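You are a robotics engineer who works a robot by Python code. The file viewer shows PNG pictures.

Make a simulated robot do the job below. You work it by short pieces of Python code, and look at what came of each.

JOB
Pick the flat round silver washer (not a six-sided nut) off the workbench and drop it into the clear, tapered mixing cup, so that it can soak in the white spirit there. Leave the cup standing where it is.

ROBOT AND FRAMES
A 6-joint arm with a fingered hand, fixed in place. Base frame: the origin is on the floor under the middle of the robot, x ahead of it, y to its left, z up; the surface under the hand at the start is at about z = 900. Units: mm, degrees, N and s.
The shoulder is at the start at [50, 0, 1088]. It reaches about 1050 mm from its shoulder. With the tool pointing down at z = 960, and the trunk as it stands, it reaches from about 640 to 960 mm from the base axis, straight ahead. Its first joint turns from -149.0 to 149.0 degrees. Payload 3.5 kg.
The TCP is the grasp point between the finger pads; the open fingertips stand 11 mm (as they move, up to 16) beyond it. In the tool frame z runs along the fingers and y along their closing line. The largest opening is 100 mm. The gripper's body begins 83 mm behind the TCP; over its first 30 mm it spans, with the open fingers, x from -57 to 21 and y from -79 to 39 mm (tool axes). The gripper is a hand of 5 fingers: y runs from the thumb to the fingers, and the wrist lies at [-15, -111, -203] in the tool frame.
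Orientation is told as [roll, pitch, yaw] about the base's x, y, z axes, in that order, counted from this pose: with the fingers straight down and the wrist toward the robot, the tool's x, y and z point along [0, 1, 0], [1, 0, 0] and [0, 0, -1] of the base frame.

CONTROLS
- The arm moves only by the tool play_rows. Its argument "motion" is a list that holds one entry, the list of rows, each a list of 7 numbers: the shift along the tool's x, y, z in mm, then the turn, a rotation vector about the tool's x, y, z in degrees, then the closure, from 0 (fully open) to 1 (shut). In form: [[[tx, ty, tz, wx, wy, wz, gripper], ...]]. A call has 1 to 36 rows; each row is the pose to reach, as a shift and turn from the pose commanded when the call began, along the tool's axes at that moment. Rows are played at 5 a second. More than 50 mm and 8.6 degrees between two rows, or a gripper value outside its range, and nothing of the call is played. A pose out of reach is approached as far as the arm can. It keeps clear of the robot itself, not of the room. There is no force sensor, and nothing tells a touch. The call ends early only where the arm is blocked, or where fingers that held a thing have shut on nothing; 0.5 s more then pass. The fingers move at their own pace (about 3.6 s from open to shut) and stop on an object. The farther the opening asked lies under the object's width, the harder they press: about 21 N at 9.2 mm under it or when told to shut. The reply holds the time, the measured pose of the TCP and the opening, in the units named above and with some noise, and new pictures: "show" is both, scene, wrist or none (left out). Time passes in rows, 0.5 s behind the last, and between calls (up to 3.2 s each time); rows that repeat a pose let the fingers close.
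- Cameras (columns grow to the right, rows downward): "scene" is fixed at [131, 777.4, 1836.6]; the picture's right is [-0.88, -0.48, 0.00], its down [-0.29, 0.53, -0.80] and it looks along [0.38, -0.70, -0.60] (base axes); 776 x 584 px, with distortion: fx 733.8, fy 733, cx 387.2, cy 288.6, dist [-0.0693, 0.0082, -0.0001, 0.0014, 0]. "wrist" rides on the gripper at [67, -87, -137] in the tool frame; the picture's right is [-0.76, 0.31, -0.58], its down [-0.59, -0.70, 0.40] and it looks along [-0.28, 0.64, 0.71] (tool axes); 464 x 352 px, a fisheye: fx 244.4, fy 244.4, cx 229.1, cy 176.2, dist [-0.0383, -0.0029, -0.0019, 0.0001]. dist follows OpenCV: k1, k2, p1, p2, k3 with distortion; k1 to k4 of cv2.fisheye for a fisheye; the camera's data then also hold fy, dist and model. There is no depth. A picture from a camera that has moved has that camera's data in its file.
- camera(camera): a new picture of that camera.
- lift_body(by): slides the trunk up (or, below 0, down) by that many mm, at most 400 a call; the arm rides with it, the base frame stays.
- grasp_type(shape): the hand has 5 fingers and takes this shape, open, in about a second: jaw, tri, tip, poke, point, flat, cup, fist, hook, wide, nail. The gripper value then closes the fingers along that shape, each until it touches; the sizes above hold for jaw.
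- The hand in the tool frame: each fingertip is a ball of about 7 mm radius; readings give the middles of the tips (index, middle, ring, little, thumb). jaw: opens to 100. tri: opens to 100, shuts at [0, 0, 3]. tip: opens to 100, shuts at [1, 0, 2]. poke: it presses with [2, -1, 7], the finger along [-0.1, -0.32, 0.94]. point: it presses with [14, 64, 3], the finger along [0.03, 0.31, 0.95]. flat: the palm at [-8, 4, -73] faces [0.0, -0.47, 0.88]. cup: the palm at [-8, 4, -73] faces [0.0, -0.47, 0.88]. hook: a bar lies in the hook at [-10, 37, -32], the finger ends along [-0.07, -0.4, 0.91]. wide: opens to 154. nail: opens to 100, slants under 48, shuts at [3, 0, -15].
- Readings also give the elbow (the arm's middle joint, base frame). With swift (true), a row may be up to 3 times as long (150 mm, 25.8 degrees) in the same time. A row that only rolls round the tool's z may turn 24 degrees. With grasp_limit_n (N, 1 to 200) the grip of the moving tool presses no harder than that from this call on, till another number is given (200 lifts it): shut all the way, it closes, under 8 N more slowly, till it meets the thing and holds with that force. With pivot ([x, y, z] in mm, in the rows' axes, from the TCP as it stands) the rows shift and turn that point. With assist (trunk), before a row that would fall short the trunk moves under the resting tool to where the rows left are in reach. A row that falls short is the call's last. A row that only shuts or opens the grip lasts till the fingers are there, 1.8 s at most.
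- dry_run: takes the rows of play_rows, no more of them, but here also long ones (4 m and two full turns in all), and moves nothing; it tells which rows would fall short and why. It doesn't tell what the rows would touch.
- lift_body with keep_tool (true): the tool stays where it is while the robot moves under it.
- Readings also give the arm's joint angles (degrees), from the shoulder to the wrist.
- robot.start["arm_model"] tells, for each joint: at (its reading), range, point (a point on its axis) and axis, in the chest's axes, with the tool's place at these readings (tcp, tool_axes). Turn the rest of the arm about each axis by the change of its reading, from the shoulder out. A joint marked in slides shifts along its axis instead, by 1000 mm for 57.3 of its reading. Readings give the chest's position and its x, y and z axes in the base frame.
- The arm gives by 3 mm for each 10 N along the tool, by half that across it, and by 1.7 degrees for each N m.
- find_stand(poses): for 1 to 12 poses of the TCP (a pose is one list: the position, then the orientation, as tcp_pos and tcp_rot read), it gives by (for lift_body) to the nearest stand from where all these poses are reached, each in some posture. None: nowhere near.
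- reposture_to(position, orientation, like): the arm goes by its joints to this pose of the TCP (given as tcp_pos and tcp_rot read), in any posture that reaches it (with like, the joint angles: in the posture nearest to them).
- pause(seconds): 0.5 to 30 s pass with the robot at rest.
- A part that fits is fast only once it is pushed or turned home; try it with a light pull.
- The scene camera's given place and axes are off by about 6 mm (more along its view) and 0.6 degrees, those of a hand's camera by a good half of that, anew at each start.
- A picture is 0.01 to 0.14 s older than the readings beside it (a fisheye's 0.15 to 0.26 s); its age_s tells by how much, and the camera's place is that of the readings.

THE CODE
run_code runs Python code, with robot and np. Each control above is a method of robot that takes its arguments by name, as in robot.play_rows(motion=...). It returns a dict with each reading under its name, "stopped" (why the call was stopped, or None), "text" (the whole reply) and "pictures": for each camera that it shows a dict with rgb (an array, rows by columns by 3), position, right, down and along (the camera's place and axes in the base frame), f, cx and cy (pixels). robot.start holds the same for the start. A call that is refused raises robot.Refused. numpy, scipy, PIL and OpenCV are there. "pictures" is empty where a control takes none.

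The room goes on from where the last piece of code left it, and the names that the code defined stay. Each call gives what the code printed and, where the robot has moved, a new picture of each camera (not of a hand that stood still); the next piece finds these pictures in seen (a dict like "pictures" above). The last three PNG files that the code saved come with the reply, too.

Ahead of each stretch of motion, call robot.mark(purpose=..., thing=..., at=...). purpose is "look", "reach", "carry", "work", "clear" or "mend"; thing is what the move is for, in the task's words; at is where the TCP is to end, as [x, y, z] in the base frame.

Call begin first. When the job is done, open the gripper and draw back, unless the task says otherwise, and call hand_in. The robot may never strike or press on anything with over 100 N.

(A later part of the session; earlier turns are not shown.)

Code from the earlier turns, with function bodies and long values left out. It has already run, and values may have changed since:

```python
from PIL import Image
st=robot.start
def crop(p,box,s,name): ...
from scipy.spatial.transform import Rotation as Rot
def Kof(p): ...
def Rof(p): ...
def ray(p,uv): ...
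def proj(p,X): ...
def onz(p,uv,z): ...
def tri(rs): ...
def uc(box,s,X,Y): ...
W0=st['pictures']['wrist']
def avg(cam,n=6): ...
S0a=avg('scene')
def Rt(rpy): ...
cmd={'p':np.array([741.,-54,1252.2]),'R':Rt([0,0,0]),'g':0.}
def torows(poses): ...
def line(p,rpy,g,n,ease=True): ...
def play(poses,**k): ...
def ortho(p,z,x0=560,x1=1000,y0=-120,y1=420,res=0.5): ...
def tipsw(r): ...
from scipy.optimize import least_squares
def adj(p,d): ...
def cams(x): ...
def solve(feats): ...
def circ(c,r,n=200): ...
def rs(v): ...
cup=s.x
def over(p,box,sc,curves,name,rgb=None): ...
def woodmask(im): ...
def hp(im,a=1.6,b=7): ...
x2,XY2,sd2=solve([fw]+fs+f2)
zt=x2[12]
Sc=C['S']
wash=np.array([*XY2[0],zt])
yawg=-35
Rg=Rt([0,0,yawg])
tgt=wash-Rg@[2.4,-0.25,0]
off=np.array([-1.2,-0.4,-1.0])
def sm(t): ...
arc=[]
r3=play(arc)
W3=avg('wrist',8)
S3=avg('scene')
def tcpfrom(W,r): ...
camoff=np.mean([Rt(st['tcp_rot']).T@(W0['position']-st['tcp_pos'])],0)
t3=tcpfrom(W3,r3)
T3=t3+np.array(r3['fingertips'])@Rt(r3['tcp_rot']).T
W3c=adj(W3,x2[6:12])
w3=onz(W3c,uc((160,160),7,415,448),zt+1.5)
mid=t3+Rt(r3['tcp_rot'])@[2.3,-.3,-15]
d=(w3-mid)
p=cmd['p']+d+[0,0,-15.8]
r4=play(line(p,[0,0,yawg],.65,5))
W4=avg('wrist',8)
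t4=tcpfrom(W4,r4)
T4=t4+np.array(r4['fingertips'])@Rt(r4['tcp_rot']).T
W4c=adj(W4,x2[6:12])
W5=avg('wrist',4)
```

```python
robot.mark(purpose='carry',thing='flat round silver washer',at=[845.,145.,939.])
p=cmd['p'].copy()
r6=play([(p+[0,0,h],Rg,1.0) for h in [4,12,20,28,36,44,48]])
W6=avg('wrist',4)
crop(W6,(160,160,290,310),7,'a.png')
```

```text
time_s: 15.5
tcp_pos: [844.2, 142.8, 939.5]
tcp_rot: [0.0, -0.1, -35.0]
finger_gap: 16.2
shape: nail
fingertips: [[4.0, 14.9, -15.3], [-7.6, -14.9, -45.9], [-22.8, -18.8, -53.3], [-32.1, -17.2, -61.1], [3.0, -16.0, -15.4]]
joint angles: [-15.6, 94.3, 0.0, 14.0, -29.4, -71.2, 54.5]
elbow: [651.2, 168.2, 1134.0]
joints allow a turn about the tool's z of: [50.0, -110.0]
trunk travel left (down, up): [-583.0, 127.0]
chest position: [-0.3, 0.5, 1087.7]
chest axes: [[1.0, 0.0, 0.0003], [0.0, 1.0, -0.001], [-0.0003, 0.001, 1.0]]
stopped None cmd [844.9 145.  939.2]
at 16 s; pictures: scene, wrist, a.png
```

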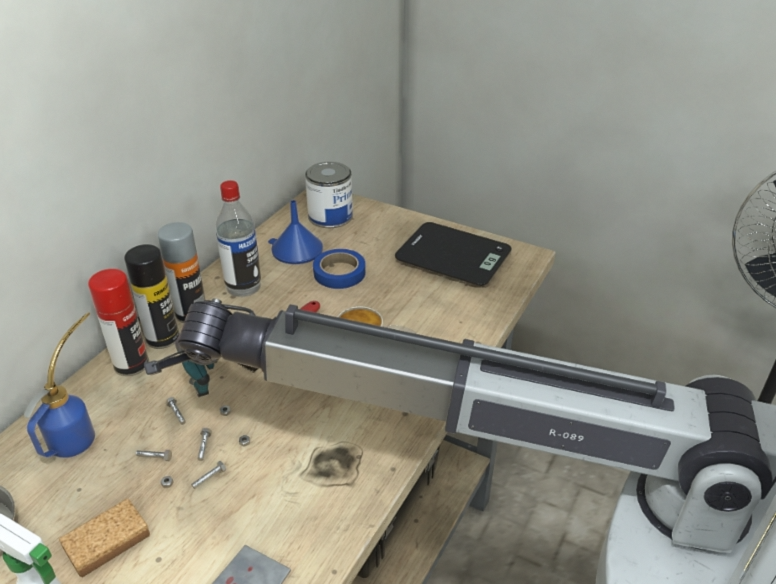

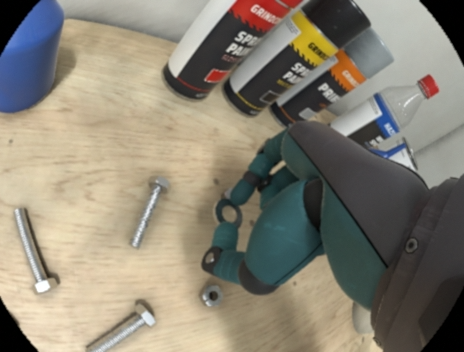

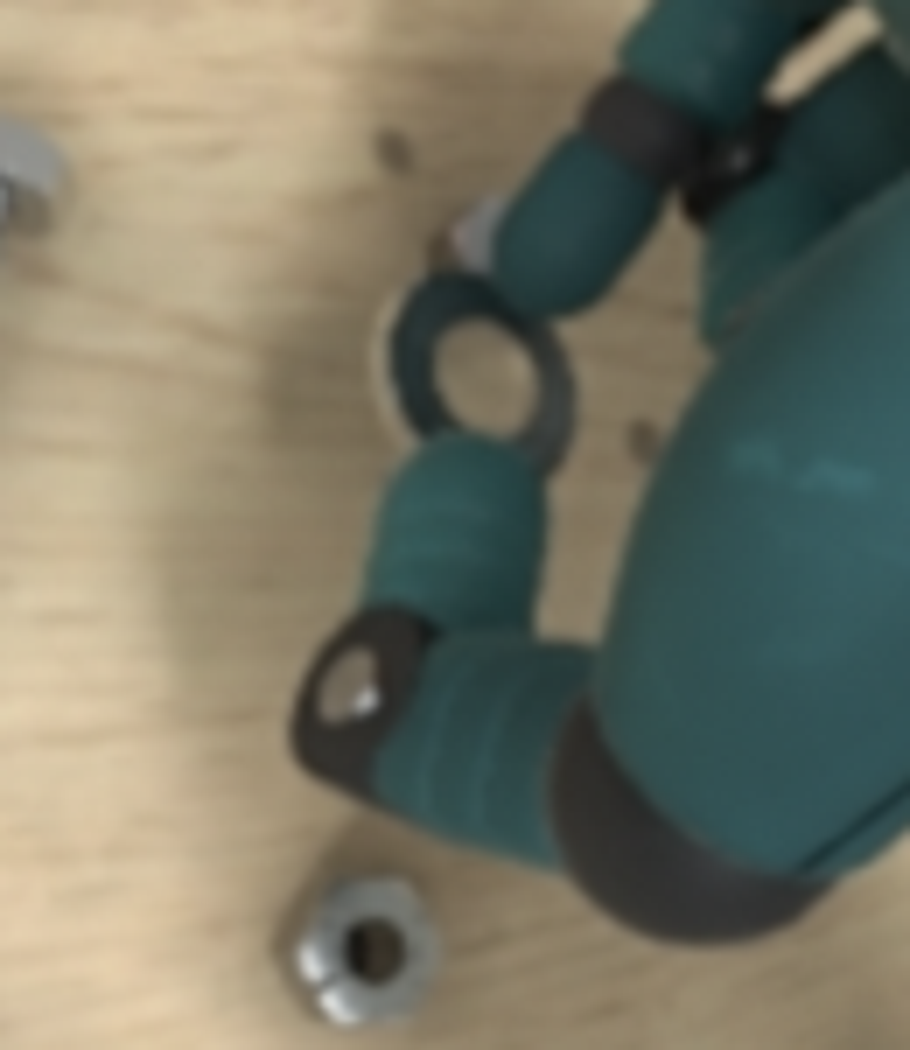

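```python
s=least_squares(rs,cup,diff_step=1e-3);cup=s.x;print(cup)
Rd=Rt([0,15,-20]); p1=np.array([cup[0],cup[1],1028.])-Rd@[3,0,-10]; p0=cmd['p'].copy()
rv=Rot.from_matrix(cmd['R'].T@Rd).as_rotvec();N=22;car=[]
for i in range(1,N+1):
    t=i/N; s=sm(t/.95)
    p=p0+s*(p1-p0); p[2]=p0[2]+(1038-p0[2])*sm(t/.55)+(p1[2]-1038)*sm((t-.72)/.28)
    car.append((p,cmd['R']@Rot.from_rotvec(rv*s).as_matrix(),1.0))
dr=robot.dry_run(motion=[torows(car)])['text'];print(p1,dr)
if dr.startswith('every row'):
    robot.mark(purpose='carry',thing='flat round silver washer',at=[float(a) for a in p1])
    r7=play(car)
    W7=avg('wrist',4);S7=avg('scene',4)
    t7=tcpfrom(W7,r7);w7=t7+Rt(r7['tcp_rot'])@[3,0,-10];print(w7)
    cc=[circ(cup[:3],cup[3]),circ([*cup[:2],zt],cup[4]),np.array([w7,[*w7[:2],zt]])]
    over(adj(W7,x2[6:12]),(100,120,330,340),4,cc,'a.png')
    over(Sc,(320,270,460,420),6,cc,'b.png',rgb=S7['rgb'])
```

```text
[ 563.6  -42.5 1008.7   46.3   33.1]
[ 560.1  -44.5 1018.3] every row is in reach
fingertips at the last pose, as now bent (base frame): [[579.0, -47.0, 1029.0], [555.0, -51.0, 1067.0], [548.0, -65.0, 1075.0], [548.0, -75.0, 1082.0], [550.0, -38.0, 1037.0]]
time_s: 20.4
tcp_pos: [561.2, -44.9, 1018.8]
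tcp_rot: [-0.2, 15.5, -20.2]
finger_gap: 15.6
shape: nail
fingertips: [[4.0, 14.9, -15.3], [-7.6, -14.9, -45.9], [-22.8, -18.8, -53.3], [-32.1, -17.2, -61.1], [2.8, -16.9, -13.8]]
joint angles: [5.2, 108.8, 0.0, 0.3, -5.5, -88.1, 14.2]
elbow: [412.8, -35.0, 1211.1]
joints allow a turn about the tool's z of: [60.0, 0.0]
trunk travel left (down, up): [-583.0, 127.0]
chest position: [-0.4, 1.1, 1087.1]
chest axes: [[1.0, 0.0, 0.0008], [0.0, 1.0, -0.0006], [-0.0008, 0.0006, 1.0]]
stopped None cmd [ 560.1  -44.5 1018.3]
[ 566.1  -45.6 1027.9]
at 20 s; pictures: scene, wrist, a.png, b.png
```

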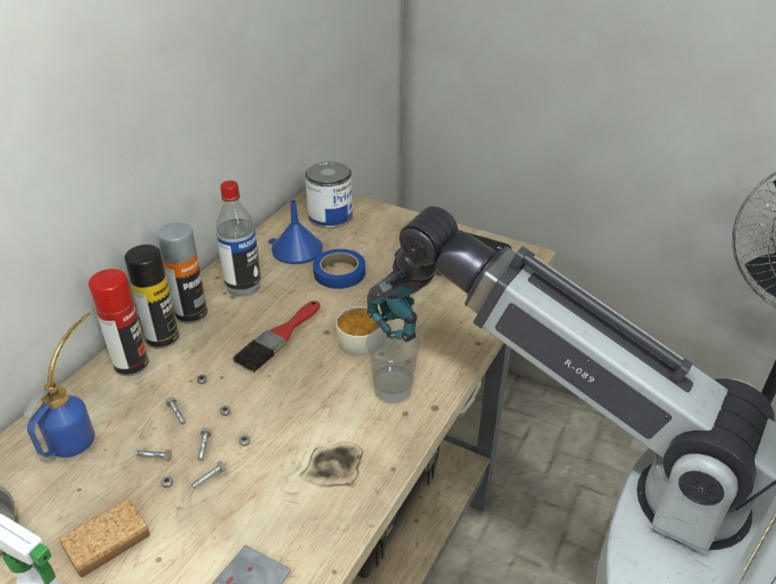

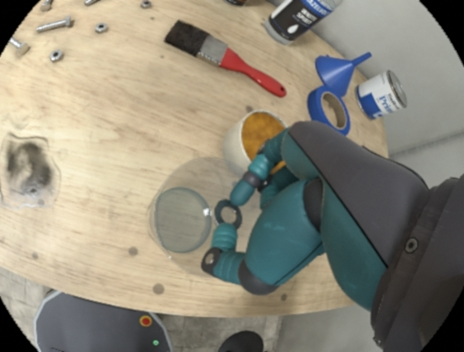

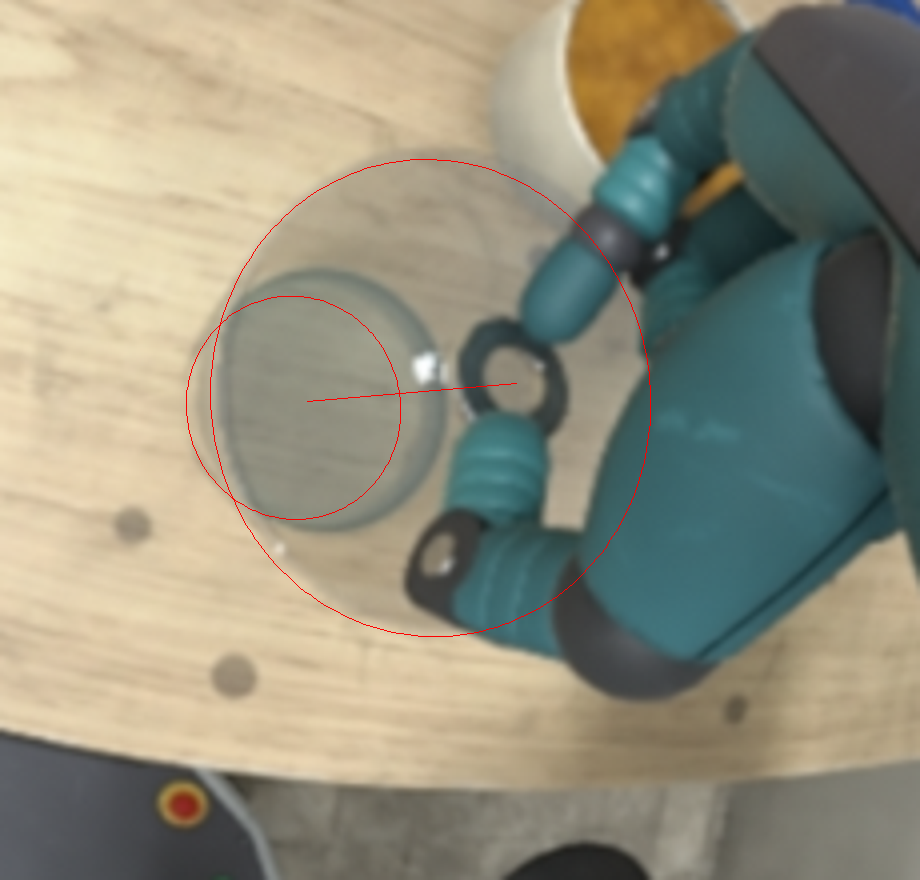

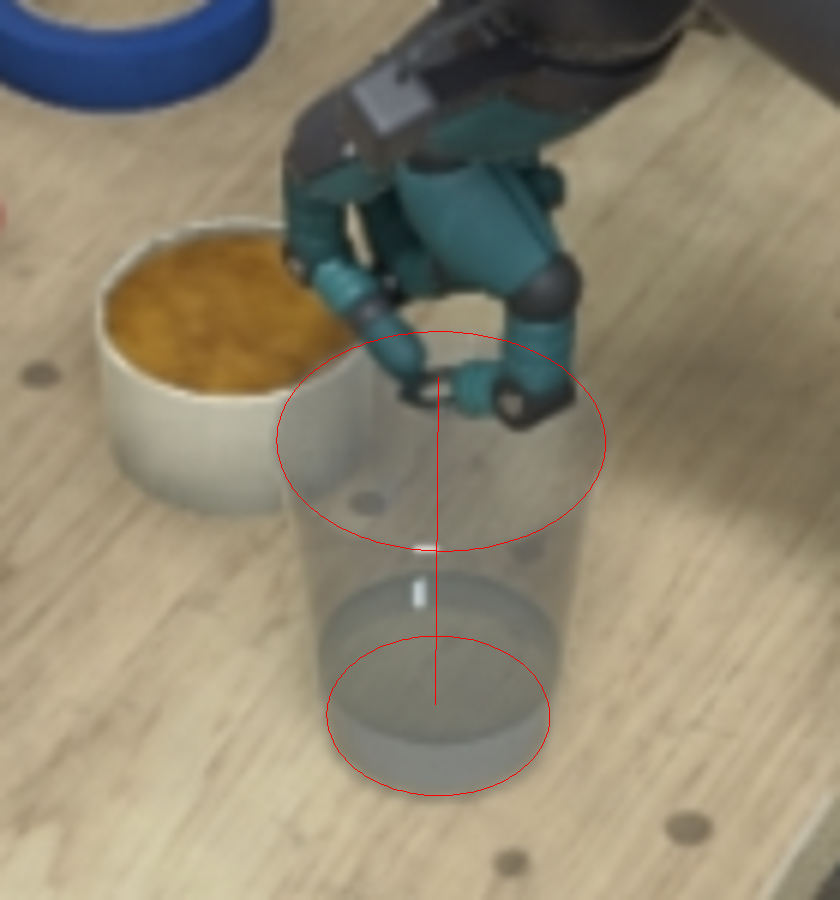

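```python
robot.mark(purpose='clear',thing='flat round silver washer',at=[float(a) for a in cmd['p']])
r8=play([(cmd['p'].copy(),Rd,0.6)])
W8=avg('wrist',4);S8=avg('scene',4)
crop(W8,(100,120,330,340),4,'a.png');crop(S8,(320,270,460,420),6,'b.png')
```

```text
time_s: 22.0
tcp_pos: [561.3, -44.8, 1019.0]
tcp_rot: [-0.2, 15.5, -20.2]
finger_gap: 40.2
shape: nail
fingertips: [[2.4, 27.4, -14.0], [-10.0, -12.0, -31.8], [-24.4, -17.8, -41.3], [-32.3, -15.8, -48.9], [1.7, -26.5, -14.3]]
joint angles: [5.1, 108.9, 0.0, 0.3, -5.5, -88.1, 14.2]
elbow: [412.8, -35.0, 1211.1]
joints allow a turn about the tool's z of: [60.0, 0.0]
trunk travel left (down, up): [-583.0, 127.0]
chest position: [-0.4, 1.1, 1087.1]
chest axes: [[1.0, 0.0, 0.0008], [0.0, 1.0, -0.0005], [-0.0008, 0.0005, 1.0]]
stopped None cmd [ 560.1  -44.5 1018.3]
at 22 s; pictures: scene, wrist, a.png, b.png
```

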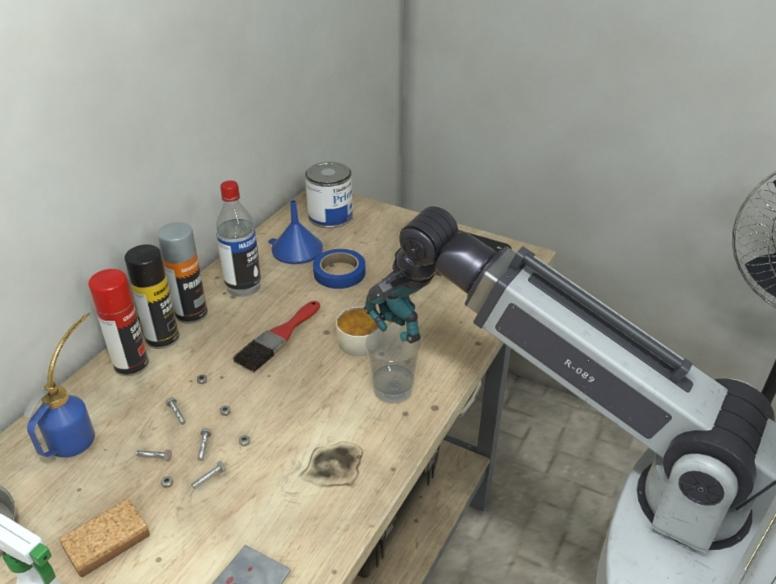

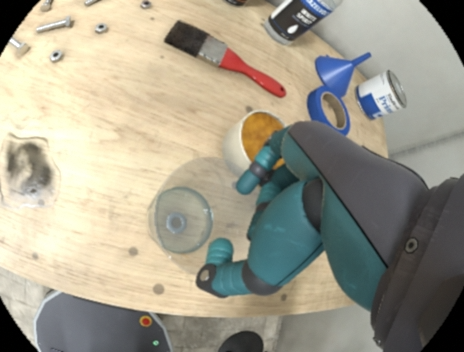

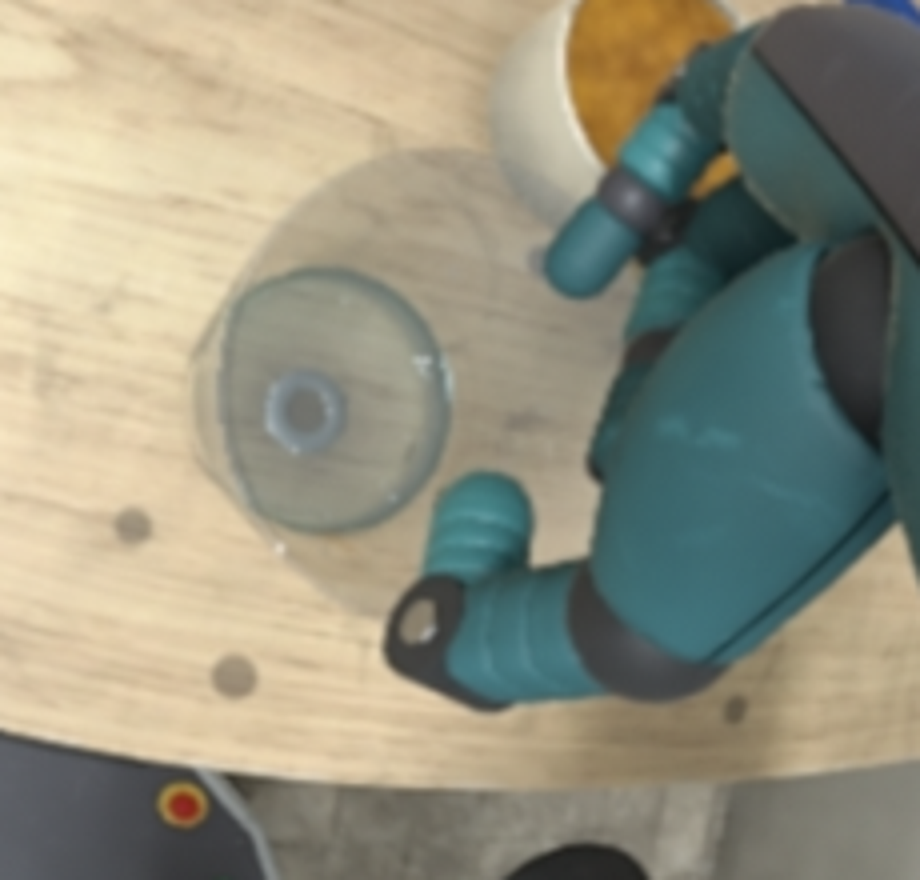

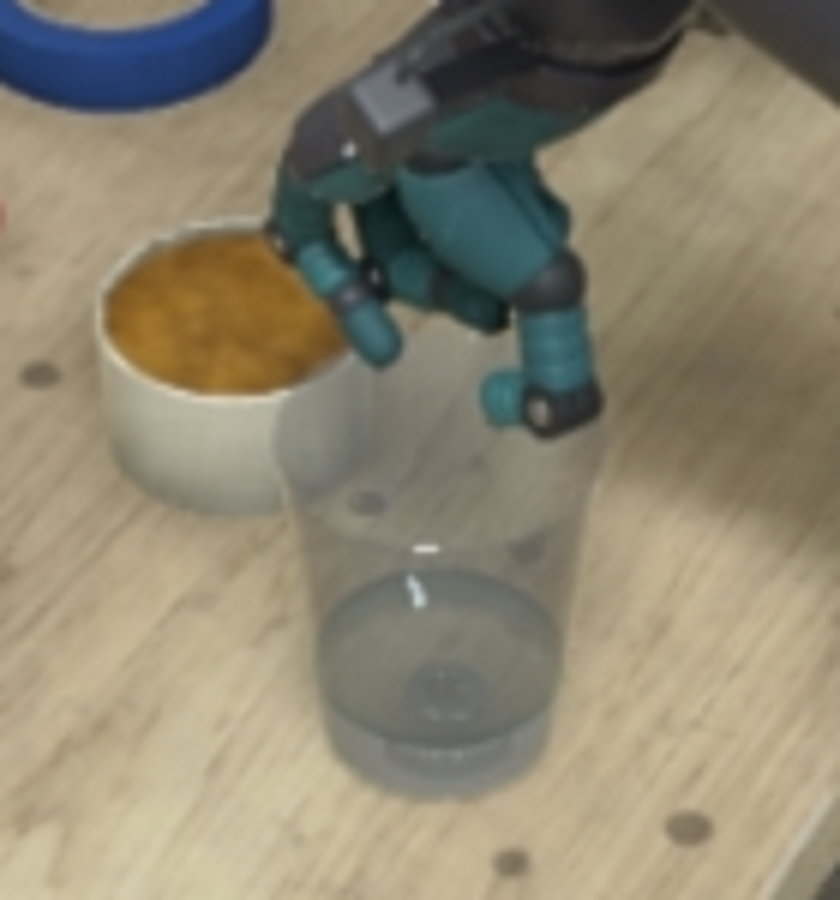

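```python
pe=cmd['p']+[15,0,130]
ps=line(pe,[0,15,-20],0.6,11)
ps=[(p,R,0.6 if i<3 else 0.0) for i,(p,R,g) in enumerate(ps)]
dr=robot.dry_run(motion=[torows(ps)])['text'];print(dr)
if dr.startswith('every row'):
    robot.mark(purpose='clear',thing='clear, tapered mixing cup',at=[float(a) for a in pe])
    r9=play(ps)
    W9=avg('wrist',4);S9=avg('scene',4)
    crop(W9,(80,150,240,300),6,'a.png');crop(S9,(320,290,450,420),7,'b.png')
    d=np.abs(S9['rgb'].astype(int)-S0a['rgb'].astype(int)).max(2)
    Image.fromarray(np.clip(d*4,0,255).astype(np.uint8)).resize((1164,876)).save('c.png')
```

```text
every row is in reach
fingertips at the last pose, as now bent (base frame): [[603.0, -53.0, 1155.0], [569.0, -52.0, 1183.0], [561.0, -65.0, 1193.0], [561.0, -75.0, 1200.0], [554.0, -35.0, 1169.0]]
time_s: 24.4
tcp_pos: [573.8, -45.9, 1149.2]
tcp_rot: [-0.1, 14.7, -20.1]
finger_gap: 99.6
shape: nail
fingertips: [[1.4, 55.1, -0.5], [-10.0, -12.0, -31.8], [-24.4, -17.8, -41.3], [-32.3, -15.8, -48.9], [0.3, -57.5, 3.2]]
joint angles: [5.0, 121.4, 0.0, 4.0, -5.8, -99.8, 13.1]
elbow: [428.6, -30.1, 1321.5]
joints allow a turn about the tool's z of: [40.0, -60.0]
trunk travel left (down, up): [-583.0, 127.0]
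chest position: [-0.4, 1.1, 1087.1]
chest axes: [[1.0, 0.0, 0.0008], [0.0, 1.0, -0.0005], [-0.0008, 0.0005, 1.0]]
stopped None cmd [ 575.1  -44.5 1148.3]
at 24 s; pictures: scene, wrist, a.png, b.png, c.png
```

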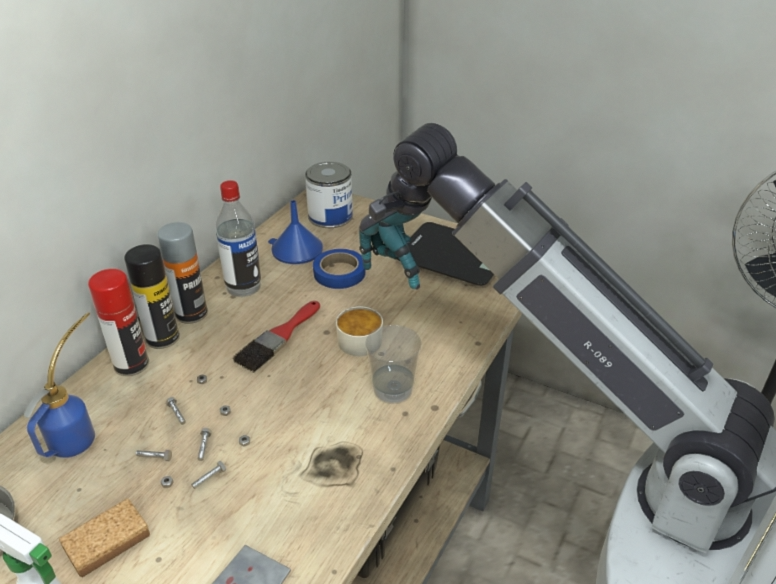

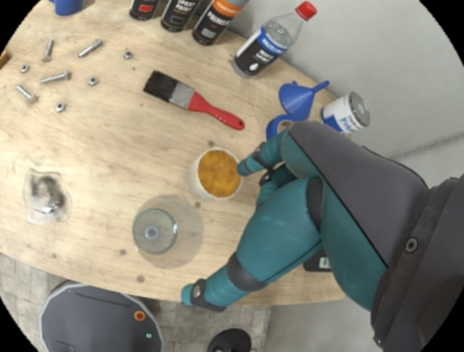

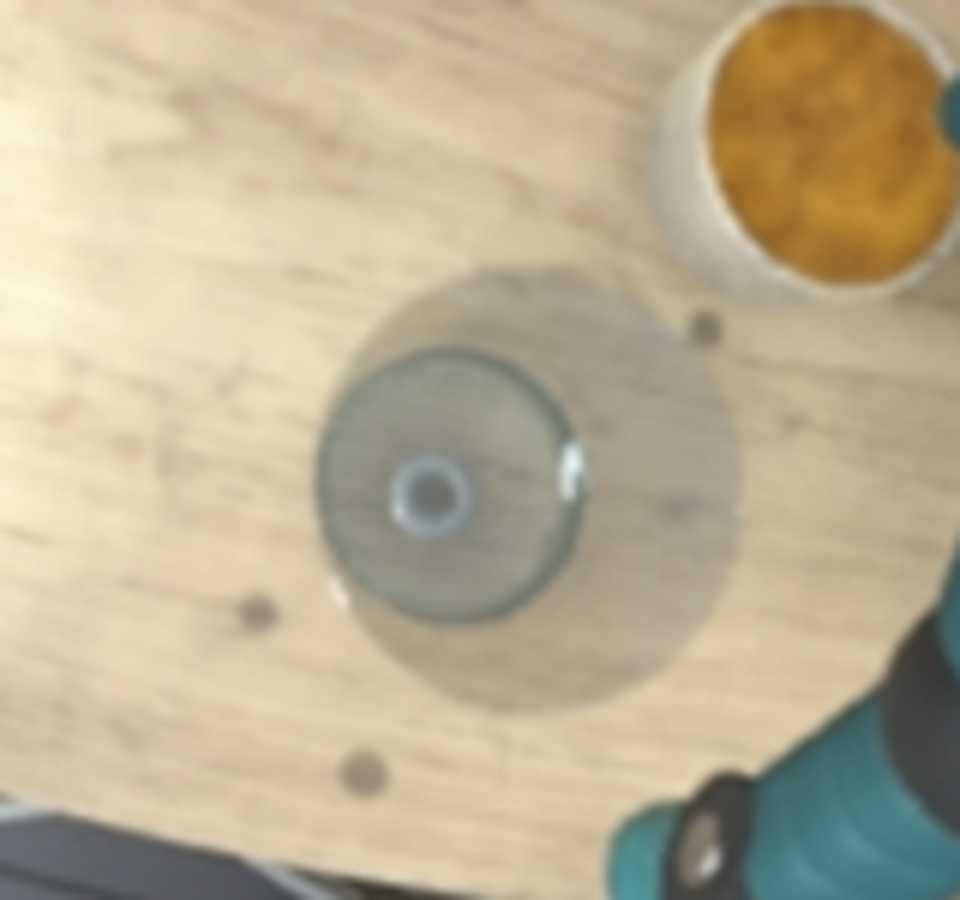

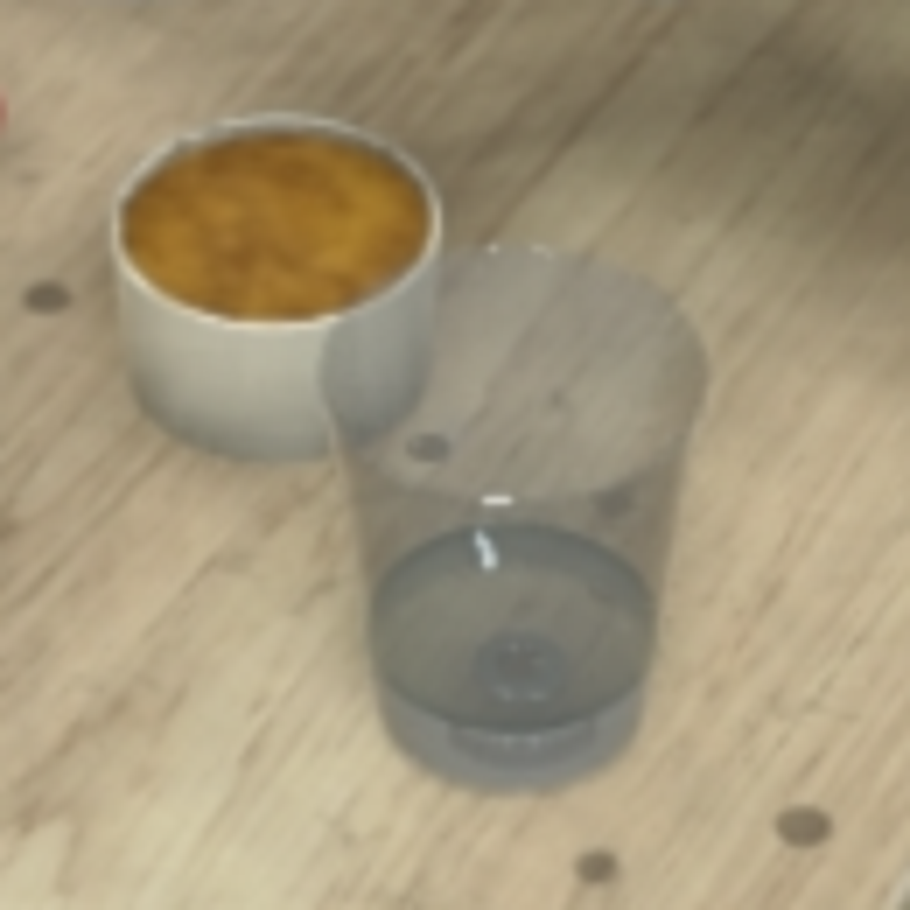

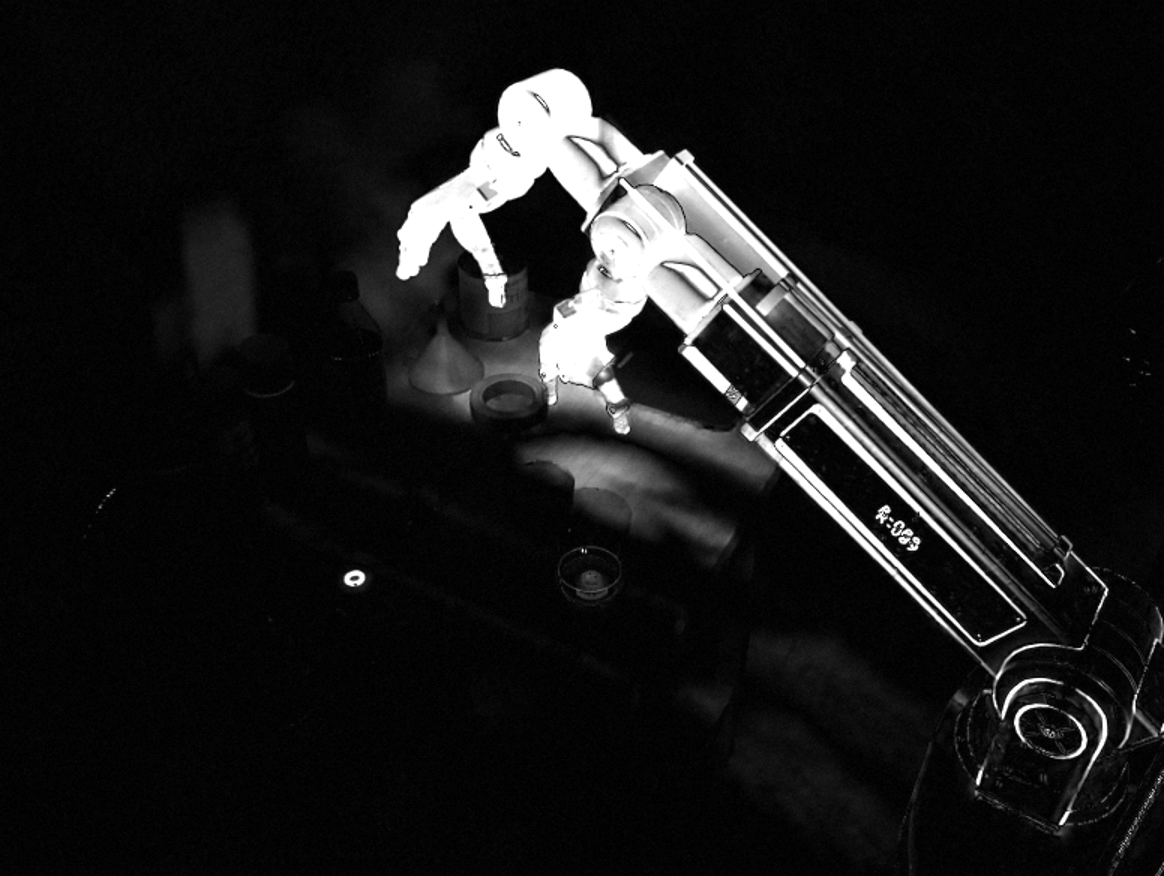

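Request:
hand_in()

```text
Handed in.
```

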